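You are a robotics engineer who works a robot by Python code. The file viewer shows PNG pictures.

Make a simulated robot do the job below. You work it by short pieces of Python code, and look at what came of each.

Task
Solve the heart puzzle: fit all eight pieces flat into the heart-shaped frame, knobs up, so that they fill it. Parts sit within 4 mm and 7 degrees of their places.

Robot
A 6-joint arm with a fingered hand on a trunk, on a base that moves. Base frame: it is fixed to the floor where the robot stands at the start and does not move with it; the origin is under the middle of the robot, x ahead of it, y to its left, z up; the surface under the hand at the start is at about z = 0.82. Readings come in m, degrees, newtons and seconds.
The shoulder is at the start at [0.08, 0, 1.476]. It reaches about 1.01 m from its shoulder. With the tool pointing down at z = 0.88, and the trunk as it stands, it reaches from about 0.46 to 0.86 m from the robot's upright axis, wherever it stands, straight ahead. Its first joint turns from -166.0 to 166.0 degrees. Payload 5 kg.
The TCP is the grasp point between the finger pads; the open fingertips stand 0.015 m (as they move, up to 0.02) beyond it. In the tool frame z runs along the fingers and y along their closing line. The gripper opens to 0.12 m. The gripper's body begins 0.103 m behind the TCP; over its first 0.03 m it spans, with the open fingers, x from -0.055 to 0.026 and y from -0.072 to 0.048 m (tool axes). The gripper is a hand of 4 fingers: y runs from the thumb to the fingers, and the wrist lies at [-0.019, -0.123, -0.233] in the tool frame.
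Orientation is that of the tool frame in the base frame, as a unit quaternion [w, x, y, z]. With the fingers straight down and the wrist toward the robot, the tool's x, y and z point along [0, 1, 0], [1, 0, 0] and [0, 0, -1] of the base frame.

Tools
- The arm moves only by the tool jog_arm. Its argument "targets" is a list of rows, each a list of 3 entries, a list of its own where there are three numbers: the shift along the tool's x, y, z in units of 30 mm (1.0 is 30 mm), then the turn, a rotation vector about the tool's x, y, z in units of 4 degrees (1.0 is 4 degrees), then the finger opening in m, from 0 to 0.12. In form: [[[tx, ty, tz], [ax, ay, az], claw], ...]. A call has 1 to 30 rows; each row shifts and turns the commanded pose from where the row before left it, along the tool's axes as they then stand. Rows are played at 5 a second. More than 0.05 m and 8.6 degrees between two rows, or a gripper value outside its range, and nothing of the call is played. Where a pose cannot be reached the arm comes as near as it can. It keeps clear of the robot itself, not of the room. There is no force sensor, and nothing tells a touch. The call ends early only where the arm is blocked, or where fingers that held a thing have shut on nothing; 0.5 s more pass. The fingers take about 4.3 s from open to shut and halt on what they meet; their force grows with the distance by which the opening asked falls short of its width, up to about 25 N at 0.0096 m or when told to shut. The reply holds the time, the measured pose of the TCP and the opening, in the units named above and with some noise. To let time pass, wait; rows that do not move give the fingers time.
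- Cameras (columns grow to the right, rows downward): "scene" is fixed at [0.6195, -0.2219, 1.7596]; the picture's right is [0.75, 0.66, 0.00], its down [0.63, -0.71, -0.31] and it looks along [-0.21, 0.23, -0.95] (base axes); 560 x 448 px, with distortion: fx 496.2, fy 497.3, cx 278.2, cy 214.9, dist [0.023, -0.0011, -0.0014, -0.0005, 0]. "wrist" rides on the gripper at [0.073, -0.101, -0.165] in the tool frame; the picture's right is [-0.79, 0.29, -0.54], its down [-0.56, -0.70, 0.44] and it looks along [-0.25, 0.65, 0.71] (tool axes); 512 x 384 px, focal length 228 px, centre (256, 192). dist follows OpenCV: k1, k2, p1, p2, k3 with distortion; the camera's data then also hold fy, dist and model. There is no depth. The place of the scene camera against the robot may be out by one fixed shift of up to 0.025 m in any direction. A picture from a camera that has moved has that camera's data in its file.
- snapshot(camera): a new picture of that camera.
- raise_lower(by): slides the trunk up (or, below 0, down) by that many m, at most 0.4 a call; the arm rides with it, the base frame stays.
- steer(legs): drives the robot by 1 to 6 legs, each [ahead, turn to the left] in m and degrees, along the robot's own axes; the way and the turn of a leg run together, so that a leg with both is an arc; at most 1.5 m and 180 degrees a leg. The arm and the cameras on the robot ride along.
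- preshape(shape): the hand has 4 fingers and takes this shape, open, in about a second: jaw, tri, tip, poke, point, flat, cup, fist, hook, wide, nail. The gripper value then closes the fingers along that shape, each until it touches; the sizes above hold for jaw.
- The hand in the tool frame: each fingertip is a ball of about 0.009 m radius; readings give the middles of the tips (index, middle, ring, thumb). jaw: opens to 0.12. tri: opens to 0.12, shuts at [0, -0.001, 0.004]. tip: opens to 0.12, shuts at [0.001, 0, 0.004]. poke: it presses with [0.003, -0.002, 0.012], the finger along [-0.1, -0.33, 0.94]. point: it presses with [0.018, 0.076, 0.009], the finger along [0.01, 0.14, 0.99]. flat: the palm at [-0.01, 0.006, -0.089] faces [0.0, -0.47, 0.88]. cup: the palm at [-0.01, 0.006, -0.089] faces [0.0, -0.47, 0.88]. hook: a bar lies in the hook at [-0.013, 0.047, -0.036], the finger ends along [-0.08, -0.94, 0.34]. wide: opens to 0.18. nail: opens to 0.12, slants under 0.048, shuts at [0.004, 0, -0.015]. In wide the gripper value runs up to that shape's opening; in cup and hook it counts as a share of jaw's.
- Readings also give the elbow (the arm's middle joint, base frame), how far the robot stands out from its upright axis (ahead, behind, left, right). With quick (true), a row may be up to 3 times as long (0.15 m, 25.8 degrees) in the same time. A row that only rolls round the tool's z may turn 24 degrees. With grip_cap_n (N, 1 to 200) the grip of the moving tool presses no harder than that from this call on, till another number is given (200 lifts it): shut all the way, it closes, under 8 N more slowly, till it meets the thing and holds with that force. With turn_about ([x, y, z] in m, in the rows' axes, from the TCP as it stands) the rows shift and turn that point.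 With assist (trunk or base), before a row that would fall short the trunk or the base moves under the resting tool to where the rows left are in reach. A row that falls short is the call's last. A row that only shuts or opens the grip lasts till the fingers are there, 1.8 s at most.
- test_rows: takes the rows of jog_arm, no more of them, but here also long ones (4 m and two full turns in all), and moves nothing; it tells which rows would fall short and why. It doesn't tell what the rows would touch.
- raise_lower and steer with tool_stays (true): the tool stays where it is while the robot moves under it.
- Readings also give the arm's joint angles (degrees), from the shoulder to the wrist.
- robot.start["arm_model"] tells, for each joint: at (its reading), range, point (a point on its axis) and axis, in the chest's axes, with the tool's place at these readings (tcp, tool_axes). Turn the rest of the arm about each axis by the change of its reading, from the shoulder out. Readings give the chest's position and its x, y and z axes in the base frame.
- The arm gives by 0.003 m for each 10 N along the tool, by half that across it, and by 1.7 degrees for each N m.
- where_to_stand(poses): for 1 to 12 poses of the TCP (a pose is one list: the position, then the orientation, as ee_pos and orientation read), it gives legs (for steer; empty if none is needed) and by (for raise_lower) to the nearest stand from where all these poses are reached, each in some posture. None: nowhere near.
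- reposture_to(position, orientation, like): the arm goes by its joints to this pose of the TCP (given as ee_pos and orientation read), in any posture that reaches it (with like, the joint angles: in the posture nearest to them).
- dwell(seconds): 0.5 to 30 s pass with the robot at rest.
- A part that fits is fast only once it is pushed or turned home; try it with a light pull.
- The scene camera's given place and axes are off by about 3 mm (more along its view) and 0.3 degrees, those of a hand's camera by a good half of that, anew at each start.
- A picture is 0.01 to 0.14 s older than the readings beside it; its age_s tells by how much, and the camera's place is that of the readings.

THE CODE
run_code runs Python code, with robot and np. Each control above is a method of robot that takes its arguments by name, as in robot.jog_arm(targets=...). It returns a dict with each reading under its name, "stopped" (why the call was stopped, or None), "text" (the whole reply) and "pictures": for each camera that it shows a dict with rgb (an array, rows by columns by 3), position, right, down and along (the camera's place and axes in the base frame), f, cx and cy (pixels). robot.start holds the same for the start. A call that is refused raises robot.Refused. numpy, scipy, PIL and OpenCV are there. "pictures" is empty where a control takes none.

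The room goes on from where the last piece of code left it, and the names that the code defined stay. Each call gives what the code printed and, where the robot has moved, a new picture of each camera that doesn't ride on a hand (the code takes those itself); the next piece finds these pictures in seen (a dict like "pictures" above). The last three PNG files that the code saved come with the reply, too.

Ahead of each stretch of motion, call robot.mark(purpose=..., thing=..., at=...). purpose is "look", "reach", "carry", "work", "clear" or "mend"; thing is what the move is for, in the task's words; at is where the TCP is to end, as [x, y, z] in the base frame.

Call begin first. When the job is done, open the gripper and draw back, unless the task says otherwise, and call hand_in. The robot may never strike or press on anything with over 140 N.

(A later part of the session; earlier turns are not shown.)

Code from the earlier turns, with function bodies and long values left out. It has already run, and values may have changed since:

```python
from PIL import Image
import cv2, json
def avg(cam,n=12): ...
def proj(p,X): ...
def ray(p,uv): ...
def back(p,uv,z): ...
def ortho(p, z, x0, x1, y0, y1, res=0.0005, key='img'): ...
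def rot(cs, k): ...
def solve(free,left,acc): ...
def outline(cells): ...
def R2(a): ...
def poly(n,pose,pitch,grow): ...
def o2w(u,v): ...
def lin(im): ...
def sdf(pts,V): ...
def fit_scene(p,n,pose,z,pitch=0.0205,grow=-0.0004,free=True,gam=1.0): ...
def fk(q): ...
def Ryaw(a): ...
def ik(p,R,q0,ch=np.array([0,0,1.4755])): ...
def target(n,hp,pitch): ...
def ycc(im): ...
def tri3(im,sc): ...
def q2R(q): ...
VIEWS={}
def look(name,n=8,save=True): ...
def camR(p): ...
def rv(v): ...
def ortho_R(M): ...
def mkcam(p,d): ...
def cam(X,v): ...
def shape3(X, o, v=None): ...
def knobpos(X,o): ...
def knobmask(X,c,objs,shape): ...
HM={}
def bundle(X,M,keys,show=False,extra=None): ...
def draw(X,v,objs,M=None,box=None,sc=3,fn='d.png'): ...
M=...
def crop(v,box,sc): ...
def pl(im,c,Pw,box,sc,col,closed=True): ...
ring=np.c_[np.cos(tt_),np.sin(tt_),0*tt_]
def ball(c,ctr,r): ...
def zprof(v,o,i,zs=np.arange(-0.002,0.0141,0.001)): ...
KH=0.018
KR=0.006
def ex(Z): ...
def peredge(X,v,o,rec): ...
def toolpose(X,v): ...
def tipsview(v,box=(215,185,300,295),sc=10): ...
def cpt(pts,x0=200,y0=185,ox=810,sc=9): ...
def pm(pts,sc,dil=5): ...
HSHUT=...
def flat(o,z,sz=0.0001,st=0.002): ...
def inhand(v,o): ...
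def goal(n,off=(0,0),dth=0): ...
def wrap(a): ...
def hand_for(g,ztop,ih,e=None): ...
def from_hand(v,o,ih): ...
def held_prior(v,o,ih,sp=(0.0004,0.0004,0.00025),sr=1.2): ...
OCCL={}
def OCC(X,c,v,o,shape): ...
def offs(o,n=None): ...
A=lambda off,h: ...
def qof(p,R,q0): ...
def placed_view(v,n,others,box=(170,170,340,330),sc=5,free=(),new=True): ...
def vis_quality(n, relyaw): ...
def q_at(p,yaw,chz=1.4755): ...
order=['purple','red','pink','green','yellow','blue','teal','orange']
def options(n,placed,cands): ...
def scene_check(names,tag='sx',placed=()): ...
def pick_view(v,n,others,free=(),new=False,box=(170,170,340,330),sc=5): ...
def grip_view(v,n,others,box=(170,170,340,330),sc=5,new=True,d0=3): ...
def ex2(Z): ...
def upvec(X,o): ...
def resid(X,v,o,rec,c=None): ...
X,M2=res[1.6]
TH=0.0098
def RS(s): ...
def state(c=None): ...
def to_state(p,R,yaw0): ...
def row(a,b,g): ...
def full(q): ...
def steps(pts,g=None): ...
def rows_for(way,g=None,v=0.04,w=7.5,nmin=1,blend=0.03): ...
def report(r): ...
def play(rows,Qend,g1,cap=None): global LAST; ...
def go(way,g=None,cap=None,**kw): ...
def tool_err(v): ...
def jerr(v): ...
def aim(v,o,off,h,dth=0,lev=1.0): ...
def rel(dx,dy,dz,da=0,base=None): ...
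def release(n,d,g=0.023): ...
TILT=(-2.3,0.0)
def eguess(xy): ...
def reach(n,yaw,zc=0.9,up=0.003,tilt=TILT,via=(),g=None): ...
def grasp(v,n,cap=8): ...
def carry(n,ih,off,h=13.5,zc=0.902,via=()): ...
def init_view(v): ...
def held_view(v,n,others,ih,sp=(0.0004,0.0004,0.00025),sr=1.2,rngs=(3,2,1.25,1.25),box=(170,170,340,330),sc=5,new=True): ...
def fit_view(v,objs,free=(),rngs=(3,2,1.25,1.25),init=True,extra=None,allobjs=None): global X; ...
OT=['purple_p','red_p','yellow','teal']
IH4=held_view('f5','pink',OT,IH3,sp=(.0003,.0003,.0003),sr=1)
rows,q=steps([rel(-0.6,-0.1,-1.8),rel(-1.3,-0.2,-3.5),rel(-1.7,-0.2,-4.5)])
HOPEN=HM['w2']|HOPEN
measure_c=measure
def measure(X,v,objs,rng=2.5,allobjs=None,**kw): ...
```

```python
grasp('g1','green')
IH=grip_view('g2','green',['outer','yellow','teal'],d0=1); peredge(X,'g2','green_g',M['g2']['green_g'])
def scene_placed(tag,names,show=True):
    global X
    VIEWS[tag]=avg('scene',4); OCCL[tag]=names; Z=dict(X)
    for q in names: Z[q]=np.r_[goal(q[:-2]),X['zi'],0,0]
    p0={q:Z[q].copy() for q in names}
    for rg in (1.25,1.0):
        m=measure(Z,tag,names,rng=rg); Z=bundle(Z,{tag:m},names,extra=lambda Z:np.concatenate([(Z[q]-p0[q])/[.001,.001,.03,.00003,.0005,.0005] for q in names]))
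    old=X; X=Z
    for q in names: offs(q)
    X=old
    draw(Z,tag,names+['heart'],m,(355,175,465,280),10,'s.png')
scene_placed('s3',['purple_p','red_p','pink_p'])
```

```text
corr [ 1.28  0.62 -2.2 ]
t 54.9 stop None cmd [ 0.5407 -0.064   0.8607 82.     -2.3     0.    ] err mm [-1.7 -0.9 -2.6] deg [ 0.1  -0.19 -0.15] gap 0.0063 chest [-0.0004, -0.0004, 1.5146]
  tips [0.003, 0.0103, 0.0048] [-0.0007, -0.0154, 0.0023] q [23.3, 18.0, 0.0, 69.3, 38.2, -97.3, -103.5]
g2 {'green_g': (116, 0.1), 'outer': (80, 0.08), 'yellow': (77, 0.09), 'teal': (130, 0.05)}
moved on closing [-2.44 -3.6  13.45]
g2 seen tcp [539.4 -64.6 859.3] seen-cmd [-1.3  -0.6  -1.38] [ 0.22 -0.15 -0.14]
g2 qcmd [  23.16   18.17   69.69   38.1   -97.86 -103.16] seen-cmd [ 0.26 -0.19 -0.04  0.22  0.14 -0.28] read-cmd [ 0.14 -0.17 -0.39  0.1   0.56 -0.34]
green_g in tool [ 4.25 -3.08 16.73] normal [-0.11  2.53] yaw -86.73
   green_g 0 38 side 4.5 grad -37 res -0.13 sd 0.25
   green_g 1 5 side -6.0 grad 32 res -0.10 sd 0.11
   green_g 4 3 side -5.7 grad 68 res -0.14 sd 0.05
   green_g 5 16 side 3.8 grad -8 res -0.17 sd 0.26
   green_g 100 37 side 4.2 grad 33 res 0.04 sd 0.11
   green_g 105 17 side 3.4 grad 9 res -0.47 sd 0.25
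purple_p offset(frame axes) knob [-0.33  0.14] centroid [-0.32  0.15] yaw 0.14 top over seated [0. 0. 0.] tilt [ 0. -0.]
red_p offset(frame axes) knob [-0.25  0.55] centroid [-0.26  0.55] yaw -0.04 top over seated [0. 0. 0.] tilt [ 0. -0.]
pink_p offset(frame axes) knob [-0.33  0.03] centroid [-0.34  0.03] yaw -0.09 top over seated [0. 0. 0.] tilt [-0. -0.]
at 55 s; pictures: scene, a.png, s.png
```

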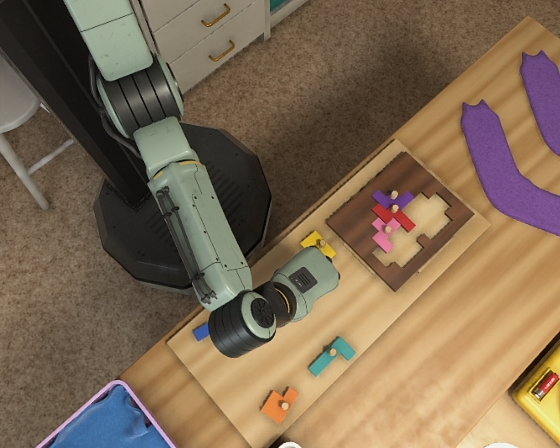

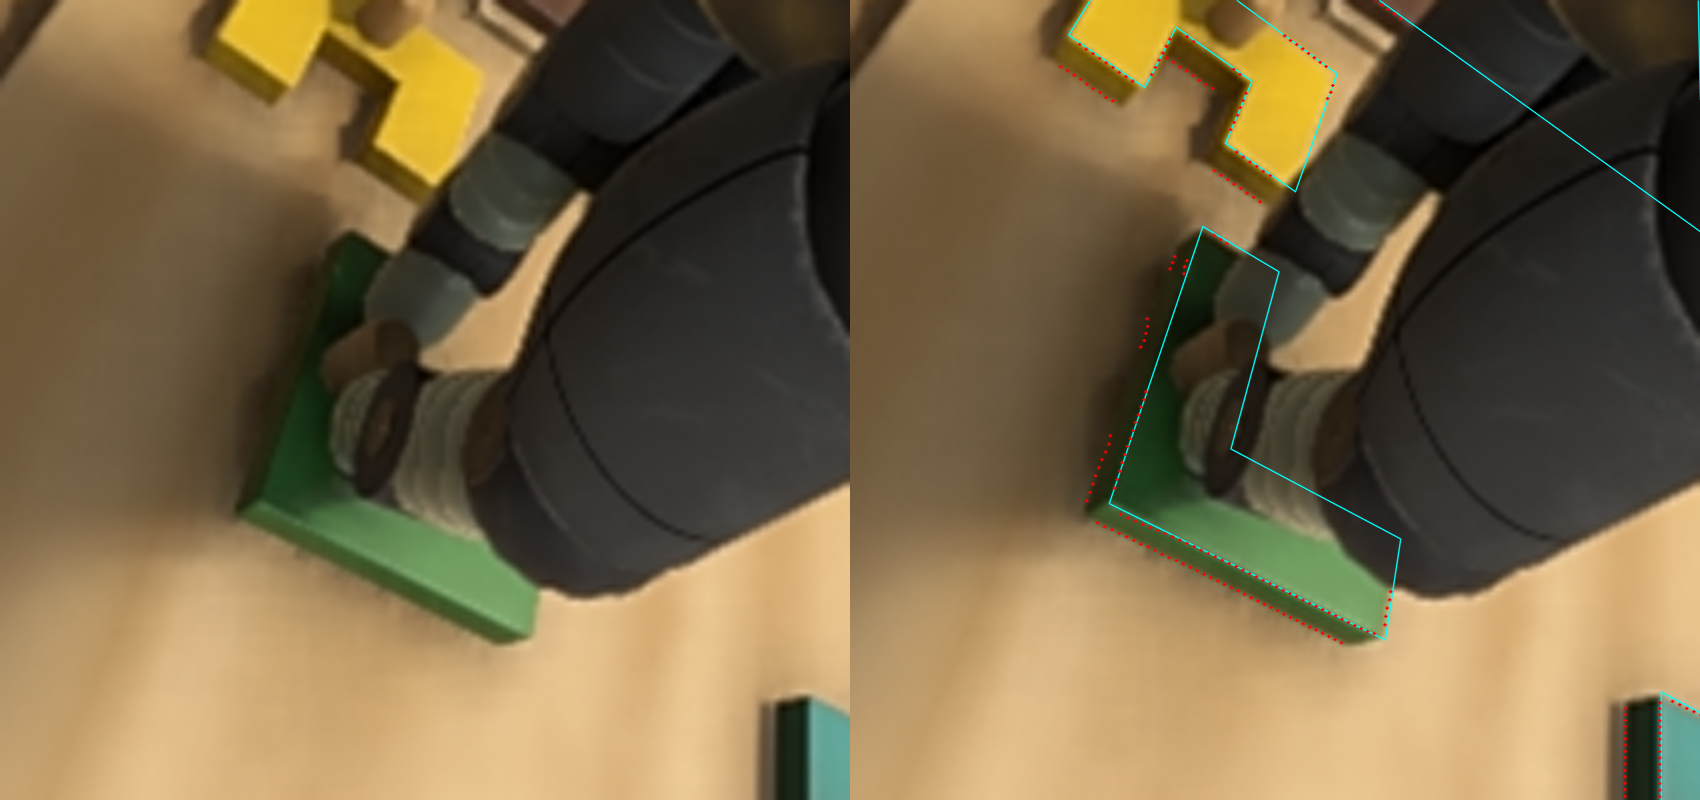

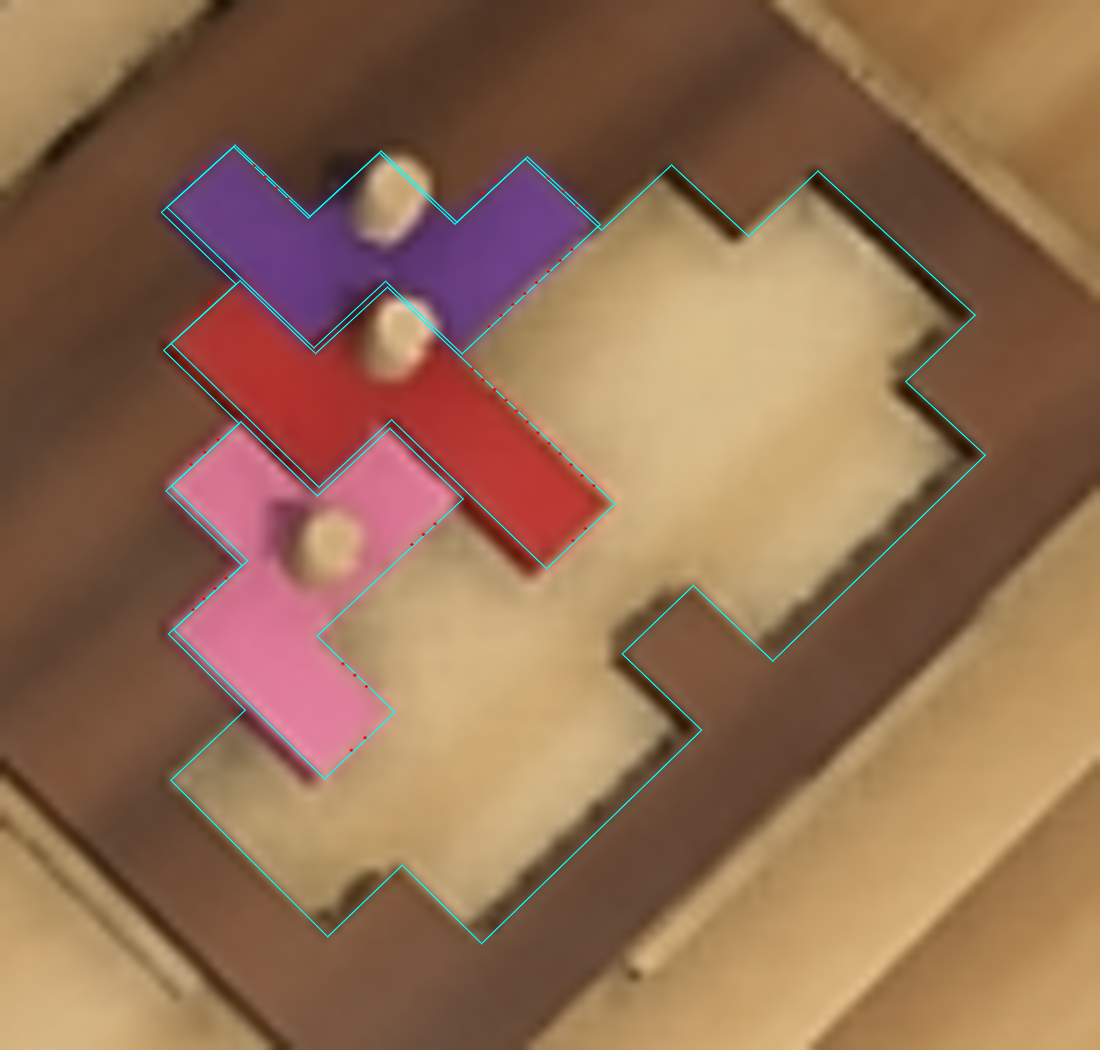

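```python
g=goal('green'); R=rv([0,0,g[2]])@IH[1].T; p=np.array([g[0],g[1],X['zi'][0]])-R@IH[0]; s=to_state(p,R,-99); print(np.round(s,4))
q0=q_at(p,-90,1.5146); print(np.round(ik(p,R,q0,np.array([0,0,1.5146]))[0],1))
robot.mark(purpose='carry',thing='green piece',at=[float(x) for x in p])
rows,q=steps([rel(0,0,2),rel(0,0,5)]); play(rows,q,0.0)
def air_view(v,n,others,ih,sp=(0.001,0.001,0.0003),sr=2.5):
    look(v,save=False); o=n+'_h'; HM[v]=HSHUT; init_view(v); from_hand(v,o,ih); OCCL[v]=[]; X[n+'_a']=X[o]; o=n+'_a'
    fit_view(v,[o]+others,[o],extra=held_prior(v,o,ih,sp,sr)); tool_err(v); return inhand(v,o)
IHa=air_view('g3','green',['outer','yellow','teal'],IH)
box=(190,190,300,320)
Image.fromarray(np.hstack([crop('g2',box,7),draw(X,'g3',['green_a'],M['g3'],box,7,None)])).save('a.png')
```

```text
[  0.6524   0.109    0.8644 -99.1884  -2.5297  -0.1099]
[-22.9  50.4  11.9 -32.6 -86.3 131.2]
t 55.6 stop None cmd [ 0.5407 -0.064   0.8657 82.     -2.3     0.    ] err mm [-1.5  1.6 -3.2] deg [ 0.1  -0.19 -0.26] gap 0.0058 chest [-0.0004, -0.0004, 1.5146]
  tips [0.0024, 0.0101, 0.0053] [-0.0002, -0.0154, 0.0023] q [23.3, 17.7, 0.0, 70.5, 38.3, -98.0, -102.9]
g3 {'green_a': (71, 0.07), 'outer': (77, 0.08), 'yellow': (81, 0.08), 'teal': (135, 0.17)}
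g3 seen tcp [538.8 -64.  864. ] seen-cmd [-1.84 -0.02 -1.65] [ 0.2  -0.17 -0.17]
green_a in tool [ 4.38 -3.66 16.74] normal [-0.5   2.93] yaw -87.42
at 56 s; pictures: scene, a.png
```

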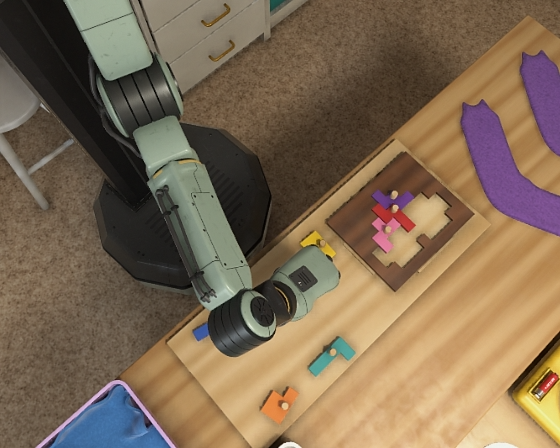

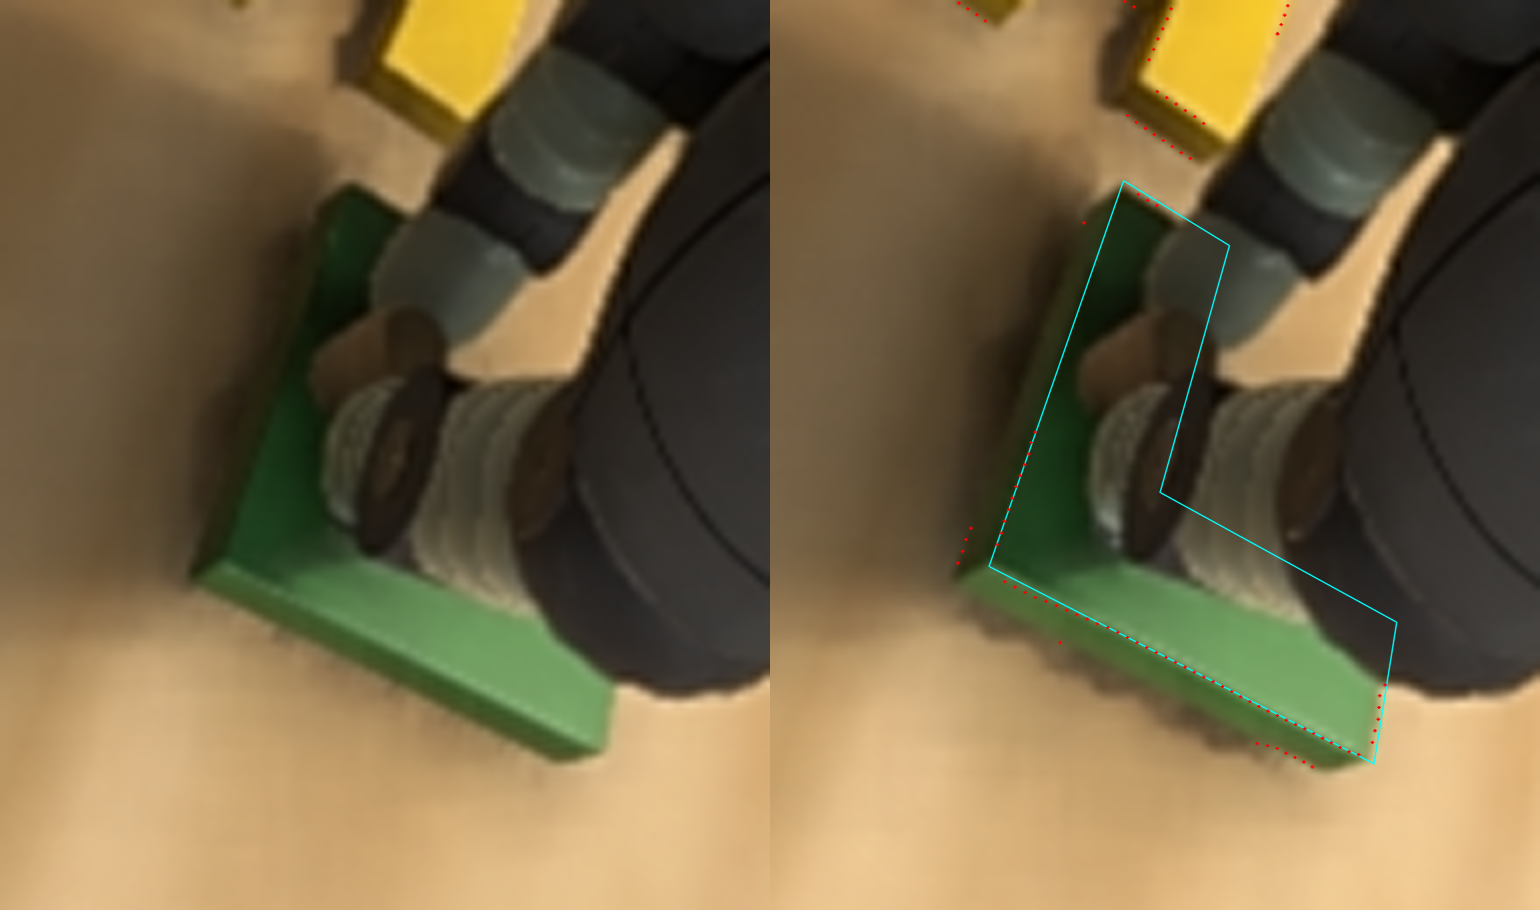

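```python
IH=IHa; R=rv([0,0,g[2]])@IH[1].T; p=np.array([g[0],g[1],X['zi'][0]])-R@IH[0]
def qs_at(s,chz):
    q0=q_at(s[:3],s[3]*0.9,min(chz,1.47)); q,e=ik(np.array(s[:3]),RS(s),q0,np.array([0,0,chz])); return np.round(q) if e<1e-4 else None
s=to_state(p,R,-99)
for chz in (1.49,1.475,1.46):
    a=state(); a[2]=0.90; b=s.copy(); b[2]=0.9
    print(chz,qs_at(state(),chz),qs_at(a,chz),qs_at(b,chz),qs_at(s,chz))
    for n,pk,pl_ in (('yellow',20,-68),('blue',28,-50),('teal',-71,18),('orange',50,-54)):
        print('   ',n,qs_at([*X[n][:2],0.86,pk,*TILT],chz),qs_at([*goal(n)[:2],0.9,pl_,*TILT],chz),qs_at([*goal(n)[:2],0.864,pl_-10,*TILT],chz))
```

```text
1.49 [  23.   18.   75.   39. -102. -100.] [  23.   18.   81.   40. -106.  -96.] [ -23.   40.   44.  -34. -105.  119.] [-23.  44.  30. -33. -97. 124.]
    yellow [  8.  -7. 105.  20. -63. -32.] [-23.  22.  75. -40. -96.  87.] [-23.  26.  62. -39. -96. 100.]
    blue [ 45.   4.  92.  38. -85. -73.] [-29.  22.  74. -39. -88.  78.] [-30.  27.  61. -39. -88.  91.]
    teal [  0.  20.  70. -38. -79.  74.] [-18.  10.  92.   0. -63.  -0.] [-21.   9.  87.  -9. -58.  15.]
    orange [ 35.  41.  35.  41. -76. -95.] [-33.  28.  65. -39. -91.  86.] [-33.  33.  50. -39. -89. 100.]
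1.475 [  23.   18.   78.   39. -104.  -98.] [  23.   18.   84.   40. -108.  -94.] [ -23.   39.   47.  -35. -107.  117.] [ -23.   42.   37.  -34. -100.  122.]
    yellow [  8.  -7. 107.  19. -66. -31.] [-23.  22.  77. -40. -98.  85.] [-23.  26.  65. -39. -98.  98.]
    blue [ 45.   4.  95.  37. -87. -71.] [-29.  22.  77. -39. -90.  76.] [-30.  26.  64. -39. -90.  90.]
    teal [  0.  20.  73. -37. -81.  73.] [-18.  10.  95.   0. -65.  -0.] [-21.   9.  89.  -9. -60.  14.]
    orange [ 35.  40.  40.  40. -79. -93.] [-33.  28.  68. -39. -93.  84.] [-33.  33.  54. -39. -92.  98.]
1.46 [  23.   18.   81.   39. -106.  -97.] [  23.   18.   86.   41. -110.  -93.] [ -23.   39.   51.  -35. -110.  115.] [ -23.   40.   42.  -34. -104.  120.]
    yellow [  8.  -7. 110.  19. -68. -30.] [ -23.   22.   79.  -40. -100.   83.] [ -23.   26.   68.  -39. -100.   97.]
    blue [ 45.   4.  97.  37. -89. -70.] [-29.  22.  79. -39. -92.  75.] [-30.  26.  67. -39. -93.  88.]
    teal [  0.  20.  76. -37. -83.  71.] [-18.  10.  97.   0. -68.  -0.] [-21.   9.  92.  -9. -63.  14.]
    orange [ 35.  39.  45.  40. -82. -90.] [-33.  28.  71. -39. -94.  82.] [-33.  32.  57. -39. -94.  96.]
at 56 s; pictures: none, as the robot has not moved
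```

```python
a=state(); a[2]=0.903
go([a],v=0.028)
r=robot.raise_lower(by=-0.04,tool_stays=True); LAST=r; report(r)
IHb=air_view('g4','green',['outer','yellow','teal'],IH,sp=(.0005,.0005,.0003),sr=1.5)
```

```text
t 57.1 stop None cmd [ 0.5407 -0.064   0.903  82.     -2.3     0.    ] err mm [-1.2 -0.5 -2.8] deg [ 0.1  -0.19 -0.26] gap 0.0058 chest [-0.0002, -0.0004, 1.5146]
  tips [0.0024, 0.0101, 0.0053] [-0.0002, -0.0154, 0.0023] q [23.3, 17.2, 0.0, 77.6, 39.0, -103.1, -98.7]
t 58.3 stop None cmd [ 0.5407 -0.064   0.903  82.     -2.3     0.    ] err mm [-2.   1.1 -2.2] deg [ 0.1  -0.19 -0.15] gap 0.0058 chest [0.0009, -0.0006, 1.4783]
  tips [0.0024, 0.0101, 0.0053] [-0.0002, -0.0154, 0.0023] q [23.3, 17.4, 0.0, 83.8, 40.2, -108.1, -94.5]
g4 {'green_a': (122, 0.08), 'outer': (75, 0.06), 'yellow': (77, 0.12), 'teal': (129, 0.1)}
g4 seen tcp [538.6 -64.5 902.2] seen-cmd [-2.07 -0.54 -0.81] [ 0.22 -0.22 -0.24]
green_a in tool [ 4.55 -3.63 16.76] normal [-0.36  2.94] yaw -87.46
at 58 s; pictures: scene
```

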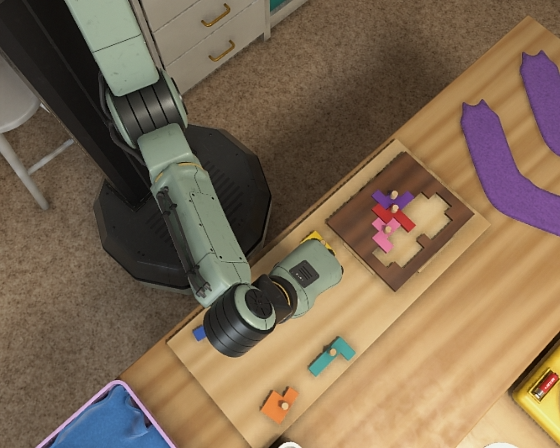

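```python
X['purple_p'][:3]=goal('purple',(-0.28,-0.1),-0.1); X['red_p'][:3]=goal('red',(-0.2,0.25),-0.3); X['pink_p'][:3]=goal('pink',(-0.35,0.0),-0.15)
IH=IHb
g=goal('green',(-0.4,0)); R=rv([0,0,g[2]])@IH[1].T; p=np.array([g[0],g[1],X['zi'][0]+0.013])-R@IH[0]-np.array([0.0008,0.0004,-0.0009])
s=to_state(p,R,-99); b=s.copy(); b[2]=0.900
go([b,s],v=0.028,w=8.2,blend=0.012)
look('g5')
OT=['red_p','yellow','teal','orange']
IH2=held_view('g5','green',OT,IH,new=False,sr=1.0); peredge(X,'g5','green_h',M['g5']['green_h'])
```

```text
t 63.8 stop None cmd [  0.651    0.1082   0.8783 -98.4588  -2.9366  -0.3578] err mm [-1.5  0.5 -2.4] deg [-0.08  0.   -0.14] gap 0.0063 chest [0.0012, -0.0003, 1.4783]
  tips [0.0024, 0.0101, 0.0053] [0.0005, -0.0157, 0.0029] q [-23.1, 39.9, 0.0, 41.6, -33.9, -103.0, 120.1]
g5 {'heart': (102, 0.15), 'outer': (150, 0.18), 'green_h': (94, 0.14), 'red_p': (60, 0.55), 'teal': (39, 0.11), 'orange': (28, 0.08)}
red_p offset(frame axes) knob [-0.22  0.16] centroid [-0.29  0.09] yaw -0.52 top over seated [0. 0. 0.] tilt [-0. -0.]
g5 seen tcp [651.3 108.3 877.1] seen-cmd [ 0.35  0.12 -1.25] [ 0.04  0.02 -0.14]
green_h in tool [ 5.23 -2.82 16.7 ] normal [-0.35  2.58] yaw -87.08
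green_h offset(frame axes) knob [-0.18 -1.21] centroid [-0.21 -1.27] yaw 0.25 top over seated [12.56 12.73 12.91] tilt [-0.32  0.08]
   green_h 0 21 side 4.6 grad -23 res 0.08 sd 0.10
   green_h 1 4 side -6.0 grad 0 res -0.67 sd 0.05
   green_h 4 3 side -5.7 grad -19 res -0.17 sd 0.11
   green_h 5 36 side 3.6 grad -24 res -0.09 sd 0.06
   green_h 100 2 side 4.3 grad 13 res -0.08 sd 0.07
   green_h 105 28 side 3.4 grad 12 res 0.54 sd 0.25
at 64 s; pictures: scene, w.png, a.png
```

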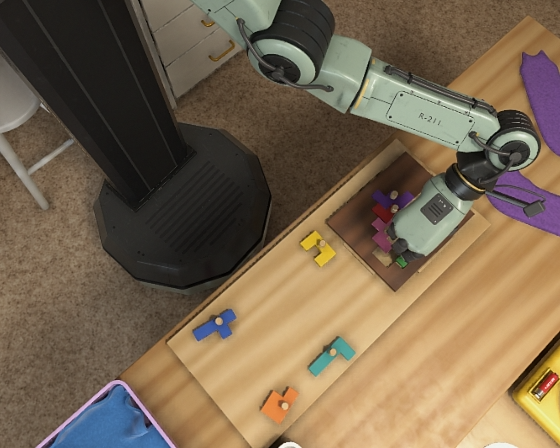

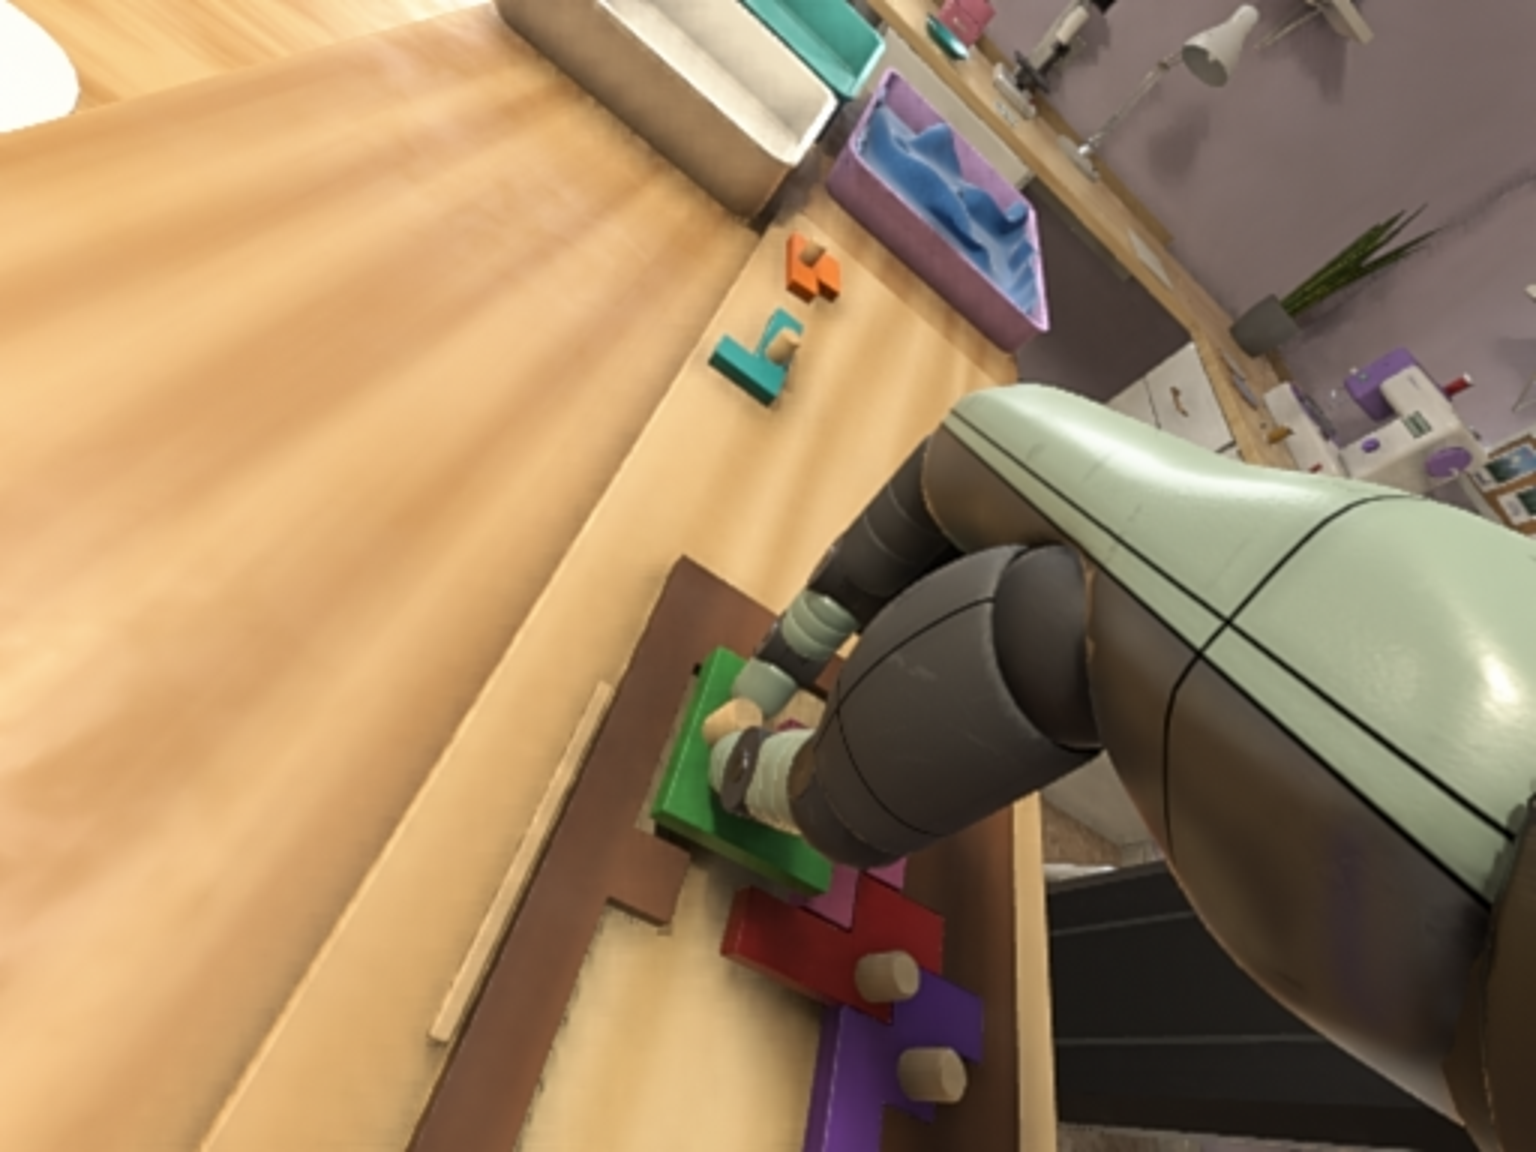

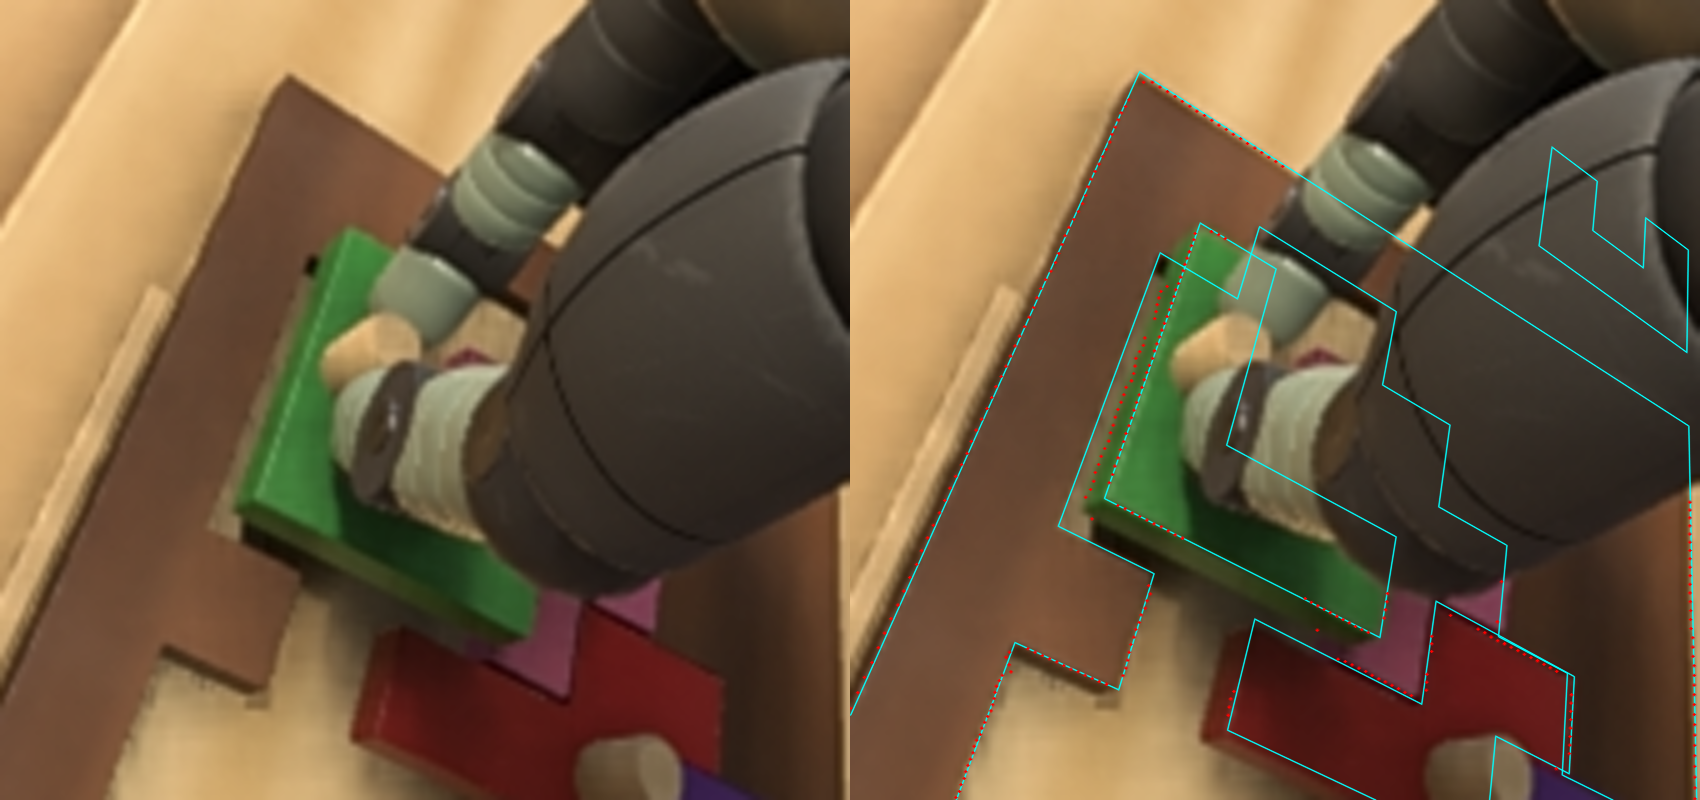

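```python
measure_d=measure
def measure(X,v,objs,rng=2.5,allobjs=None,**kw):
    out=measure_d(X,v,objs,rng,allobjs,**kw); Y=VIEWS[v]['Y']
    if v[0]=='s': return out
    for o,rec in out.items():
        V=shape3(X,o)
        for i in set(rec[:,0].astype(int)):
            if i>=100: continue
            d=V[(i+1)%len(V)]-V[i]; nx=d[1]/np.linalg.norm(d); m=rec[:,0]==i
            if nx>0.9 and rec[m,7].mean()>1: rec[m,6]*=0.15   # bevel glint on edges that face the lamp
    return out
OT=['red_p','purple_p','pink_p','teal','orange']
X['red_p'][:3]=goal('red',(-0.2,0.25),-0.3)
IH2=held_view('g5','green',OT,IH,new=False,sr=1.0); peredge(X,'g5','green_h',M['g5']['green_h']); peredge(X,'g5','heart',M['g5']['heart']); peredge(X,'g5','outer',M['g5']['outer'])
box=(205,205,290,310); ims=[]
for v,o in (('g4','green_a'),('g5','green_h')):
    a=crop(v,box,10); a=(255*(a/255.)**0.7).astype(np.uint8); c=cam(X,v); V=shape3(X,o)
    for P_ in np.r_[V,V-upvec(X,o)*TH]: cv2.circle(a,tuple(int(t) for t in np.round((proj(c,P_)-box[:2]+.5)*10-.5)),2,(255,0,255),-1)
    pl(a,c,knobpos(X,o)+upvec(X,o)*KH+ring*KR,box,10,(0,0,255)); ims.append(a)
Image.fromarray(np.hstack(ims)).save('b.png')
```

```text
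g5 {'heart': (83, 0.1), 'outer': (150, 0.19), 'green_h': (91, 0.27), 'red_p': (26, 0.33), 'purple_p': (56, 0.32), 'pink_p': (6, 0.15), 'teal': (39, 0.11), 'orange': (27, 0.07)}
red_p offset(frame axes) knob [-0.21  0.27] centroid [-0.26  0.23] yaw -0.32 top over seated [-0.  0.  0.] tilt [-0.  0.]
purple_p offset(frame axes) knob [-0.3  -0.09] centroid [-0.31 -0.1 ] yaw -0.12 top over seated [0. 0. 0.] tilt [-0.  0.]
pink_p offset(frame axes) knob [-0.36  0.  ] centroid [-0.37  0.  ] yaw -0.15 top over seated [0. 0. 0.] tilt [0. 0.]
g5 seen tcp [651.4 108.3 877.1] seen-cmd [ 0.44  0.07 -1.27] [ 0.03  0.05 -0.11]
green_h in tool [ 4.66 -2.78 16.64] normal [-0.2   2.48] yaw -87.17
green_h offset(frame axes) knob [-0.7  -1.28] centroid [-0.73 -1.31] yaw 0.17 top over seated [12.54 12.79 13.04] tilt [-0.39  0.27]
   green_h 0 20 side 4.5 grad -24 res 0.06 sd 0.09
   green_h 1 4 side -6.0 grad 0 res -0.10 sd 0.04
   green_h 4 3 side -5.7 grad -19 res -0.11 sd 0.08
   green_h 5 35 side 3.6 grad -24 res -0.69 sd 0.06
   green_h 100 1 side 4.1 grad 4 res -0.12 sd 0.00
   green_h 105 28 side 3.4 grad 12 res -0.07 sd 0.24
   heart 11 58 side -3.0 grad 27 res 0.02 sd 0.29
   heart 12 12 side 2.6 grad -26 res 0.05 sd 0.06
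   heart 13 13 side -3.2 grad 22 res -0.13 sd 0.26
   outer 0 19 side -4.0 grad 68 res 0.12 sd 0.03
   outer 1 79 side 1.9 grad -18 res -0.23 sd 0.37
   outer 3 52 side -4.9 grad 66 res 0.01 sd 0.16
at 64 s; pictures: a.png, b.png
```

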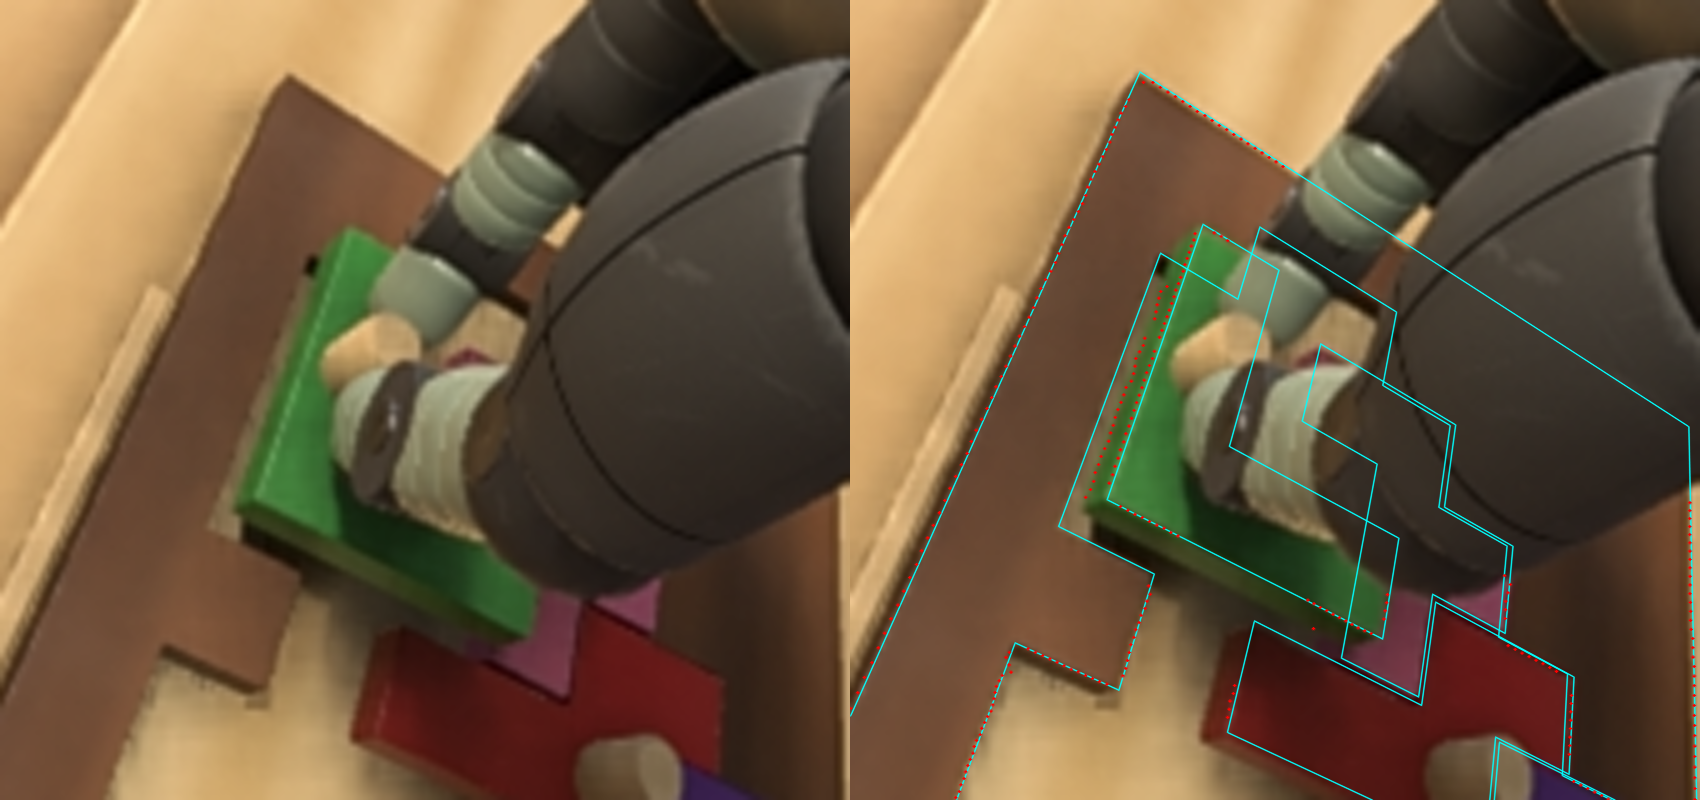

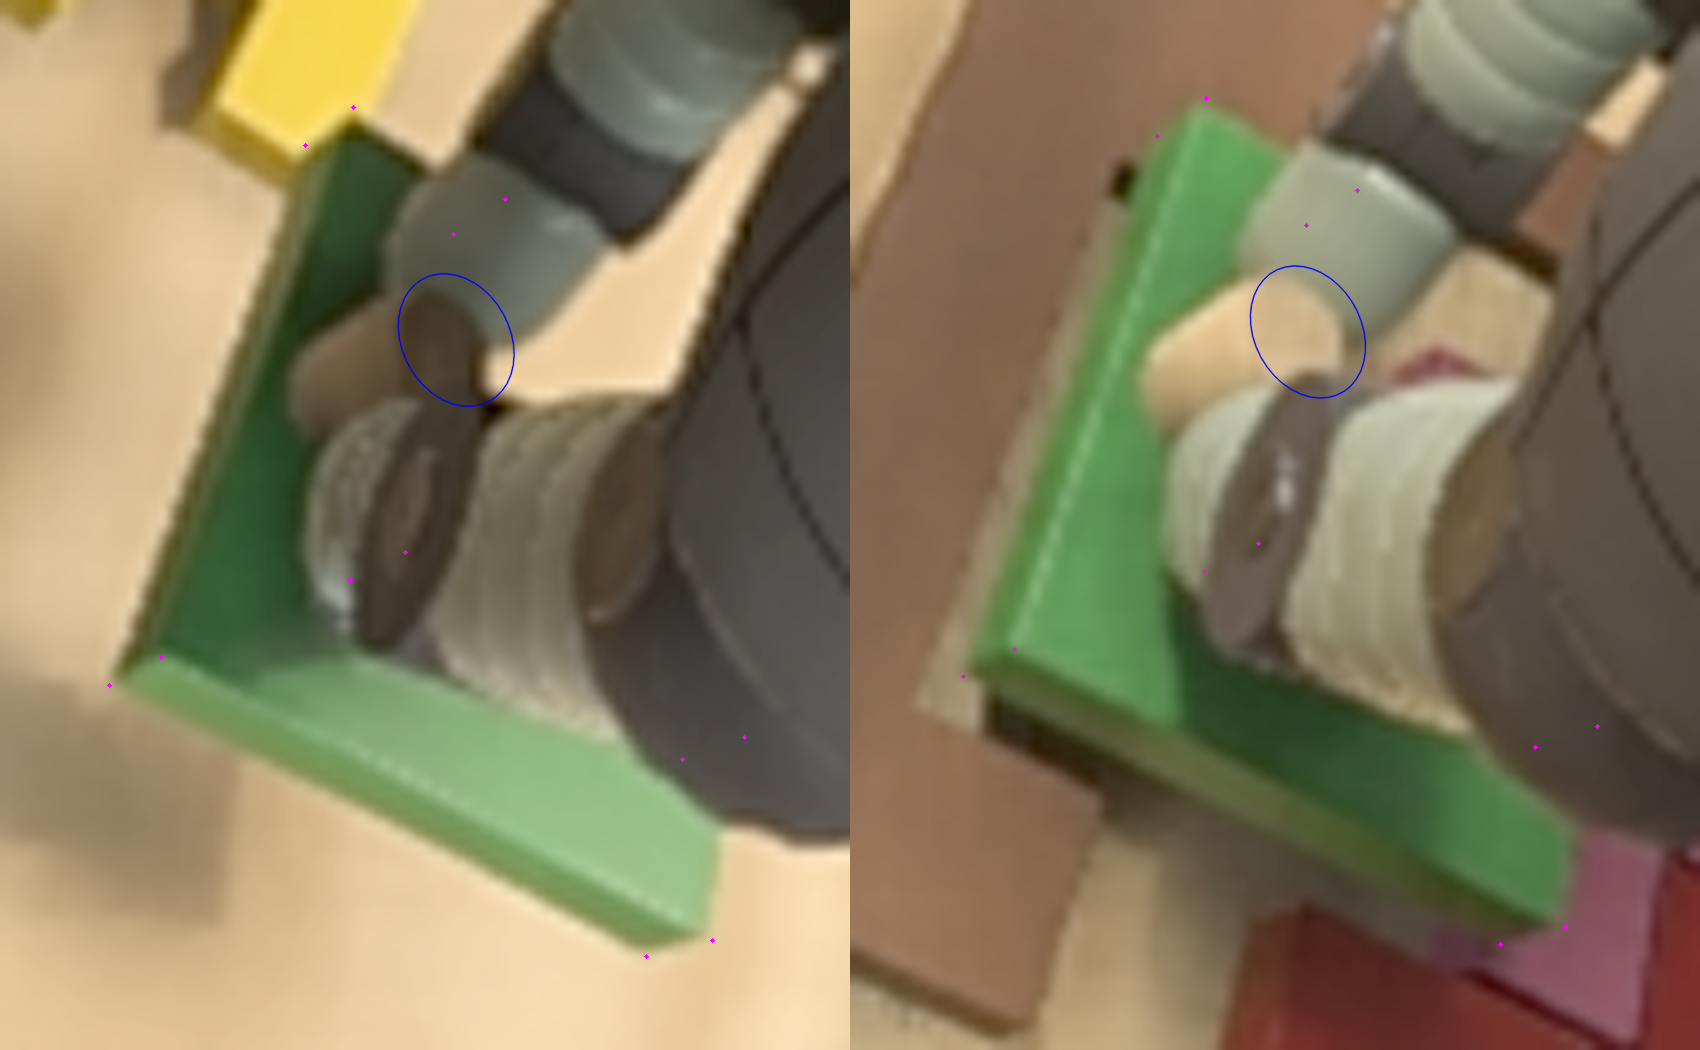

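```python
KH=0.0165
s1=aim('g5','green_h',(-0.4,0.0),9.2,lev=0.5); s0=state(); print(np.round(s1-s0,4))
m=s0+(s1-s0)*0.8; m[2]=s0[2]+(s1[2]-s0[2])*0.45
rows,q=steps([m,s1]); play(rows,q,0.0)
IH3=held_view('g6','green',OT,IH2,sp=(.0003,.0003,.0001),sr=0.5)
```

```text
[ 0.0004  0.0012 -0.0036 -0.1765  0.2133  0.1045]
t 64.4 stop None cmd [  0.6513   0.1094   0.8747 -98.6353  -2.7233  -0.2533] err mm [-0.9  0.4 -2.2] deg [-0.27  0.14  0.03] gap 0.0063 chest [0.0012, -0.0003, 1.4783]
  tips [0.0024, 0.0101, 0.0053] [0.0005, -0.0157, 0.0029] q [-23.1, 40.5, 0.0, 40.1, -33.7, -102.1, 120.7]
g6 {'heart': (84, 0.12), 'outer': (151, 0.2), 'green_h': (105, 0.6), 'red_p': (30, 0.25), 'purple_p': (60, 0.38), 'pink_p': (8, 0.11), 'teal': (39, 0.11), 'orange': (28, 0.09)}
red_p offset(frame axes) knob [-0.22  0.32] centroid [-0.27  0.27] yaw -0.32 top over seated [-0. -0. -0.] tilt [0. 0.]
purple_p offset(frame axes) knob [-0.31 -0.08] centroid [-0.32 -0.09] yaw -0.14 top over seated [0. 0. 0.] tilt [-0.  0.]
pink_p offset(frame axes) knob [-0.35  0.  ] centroid [-0.36  0.  ] yaw -0.15 top over seated [-0. -0. -0.] tilt [ 0. -0.]
g6 seen tcp [652.4 109.2 873.6] seen-cmd [ 1.05 -0.17 -1.15] [-0.14  0.18  0.12]
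green_h in tool [ 4.72 -2.78 16.64] normal [-0.22  2.47] yaw -87.19
green_h offset(frame axes) knob [ 0.24 -0.26] centroid [ 0.21 -0.3 ] yaw 0.21 top over seated [9.06 9.31 9.55] tilt [-0.39  0.24]
at 64 s; pictures: scene, a.png
```

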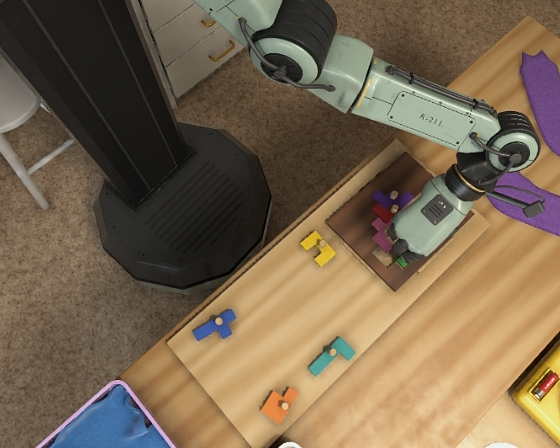

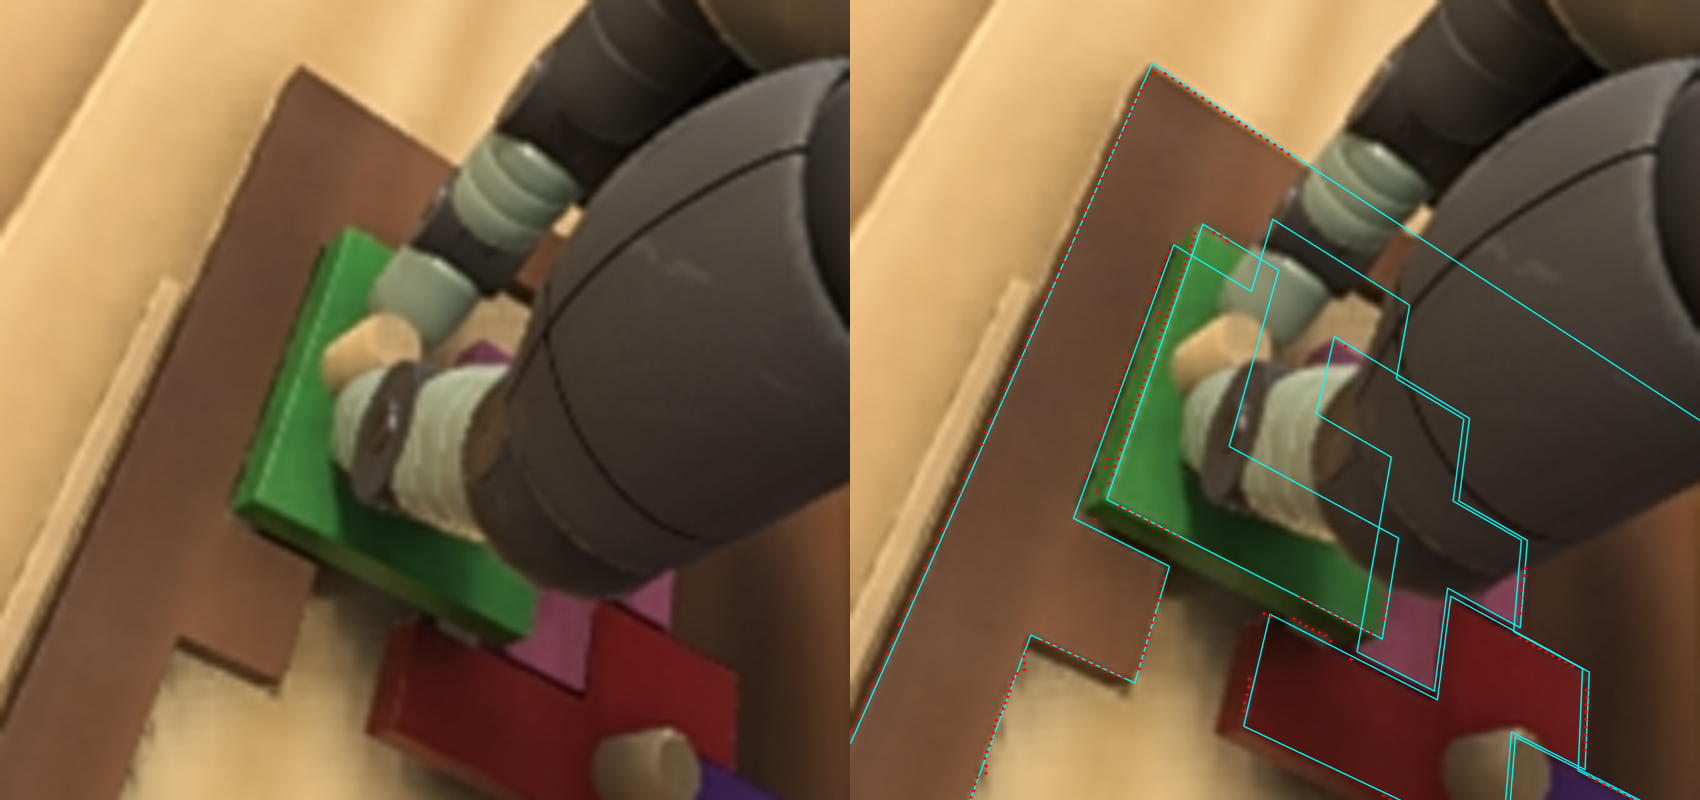

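```python
rows,q=steps([rel(-0.55,0.25,-0.8,-0.1),rel(-0.55,0.25,-2.2,-0.1),rel(-0.55,0.25,-4.0,-0.1)]); play(rows,q,0.0)
IH4=held_view('g7','green',OT,IH3,sp=(.0003,.0003,.0003),sr=1)
```

```text
t 65.3 stop None cmd [  0.6508   0.1097   0.8707 -98.7353  -2.7233  -0.2533] err mm [-0.6  0.6 -3. ] deg [-0.05  0.11 -0.21] gap 0.0063 chest [0.0012, -0.0003, 1.4783]
  tips [0.0024, 0.0101, 0.0053] [0.0005, -0.0157, 0.0029] q [-23.2, 41.0, 0.0, 38.3, -33.4, -101.4, 121.8]
g7 {'heart': (85, 0.09), 'outer': (151, 0.18), 'green_h': (70, 0.44), 'red_p': (36, 0.36), 'purple_p': (67, 0.27), 'pink_p': (8, 0.16), 'teal': (41, 0.13), 'orange': (25, 0.08)}
red_p offset(frame axes) knob [-0.23  0.36] centroid [-0.28  0.31] yaw -0.32 top over seated [-0. -0. -0.] tilt [-0.  0.]
purple_p offset(frame axes) knob [-0.34 -0.07] centroid [-0.35 -0.08] yaw -0.16 top over seated [0. 0. 0.] tilt [-0.  0.]
pink_p offset(frame axes) knob [-0.34  0.03] centroid [-0.35  0.03] yaw -0.12 top over seated [-0. -0. -0.] tilt [ 0. -0.]
g7 seen tcp [651.5 110.1 869.6] seen-cmd [ 0.73  0.4  -1.1 ] [-0.13  0.15 -0.33]
green_h in tool [ 4.72 -2.68 16.59] normal [-0.14  2.51] yaw -87.09
green_h offset(frame axes) knob [-0.68  0.4 ] centroid [-0.65  0.45] yaw -0.24 top over seated [5.18 5.4  5.63] tilt [-0.32  0.3 ]
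at 65 s; pictures: scene, a.png
```

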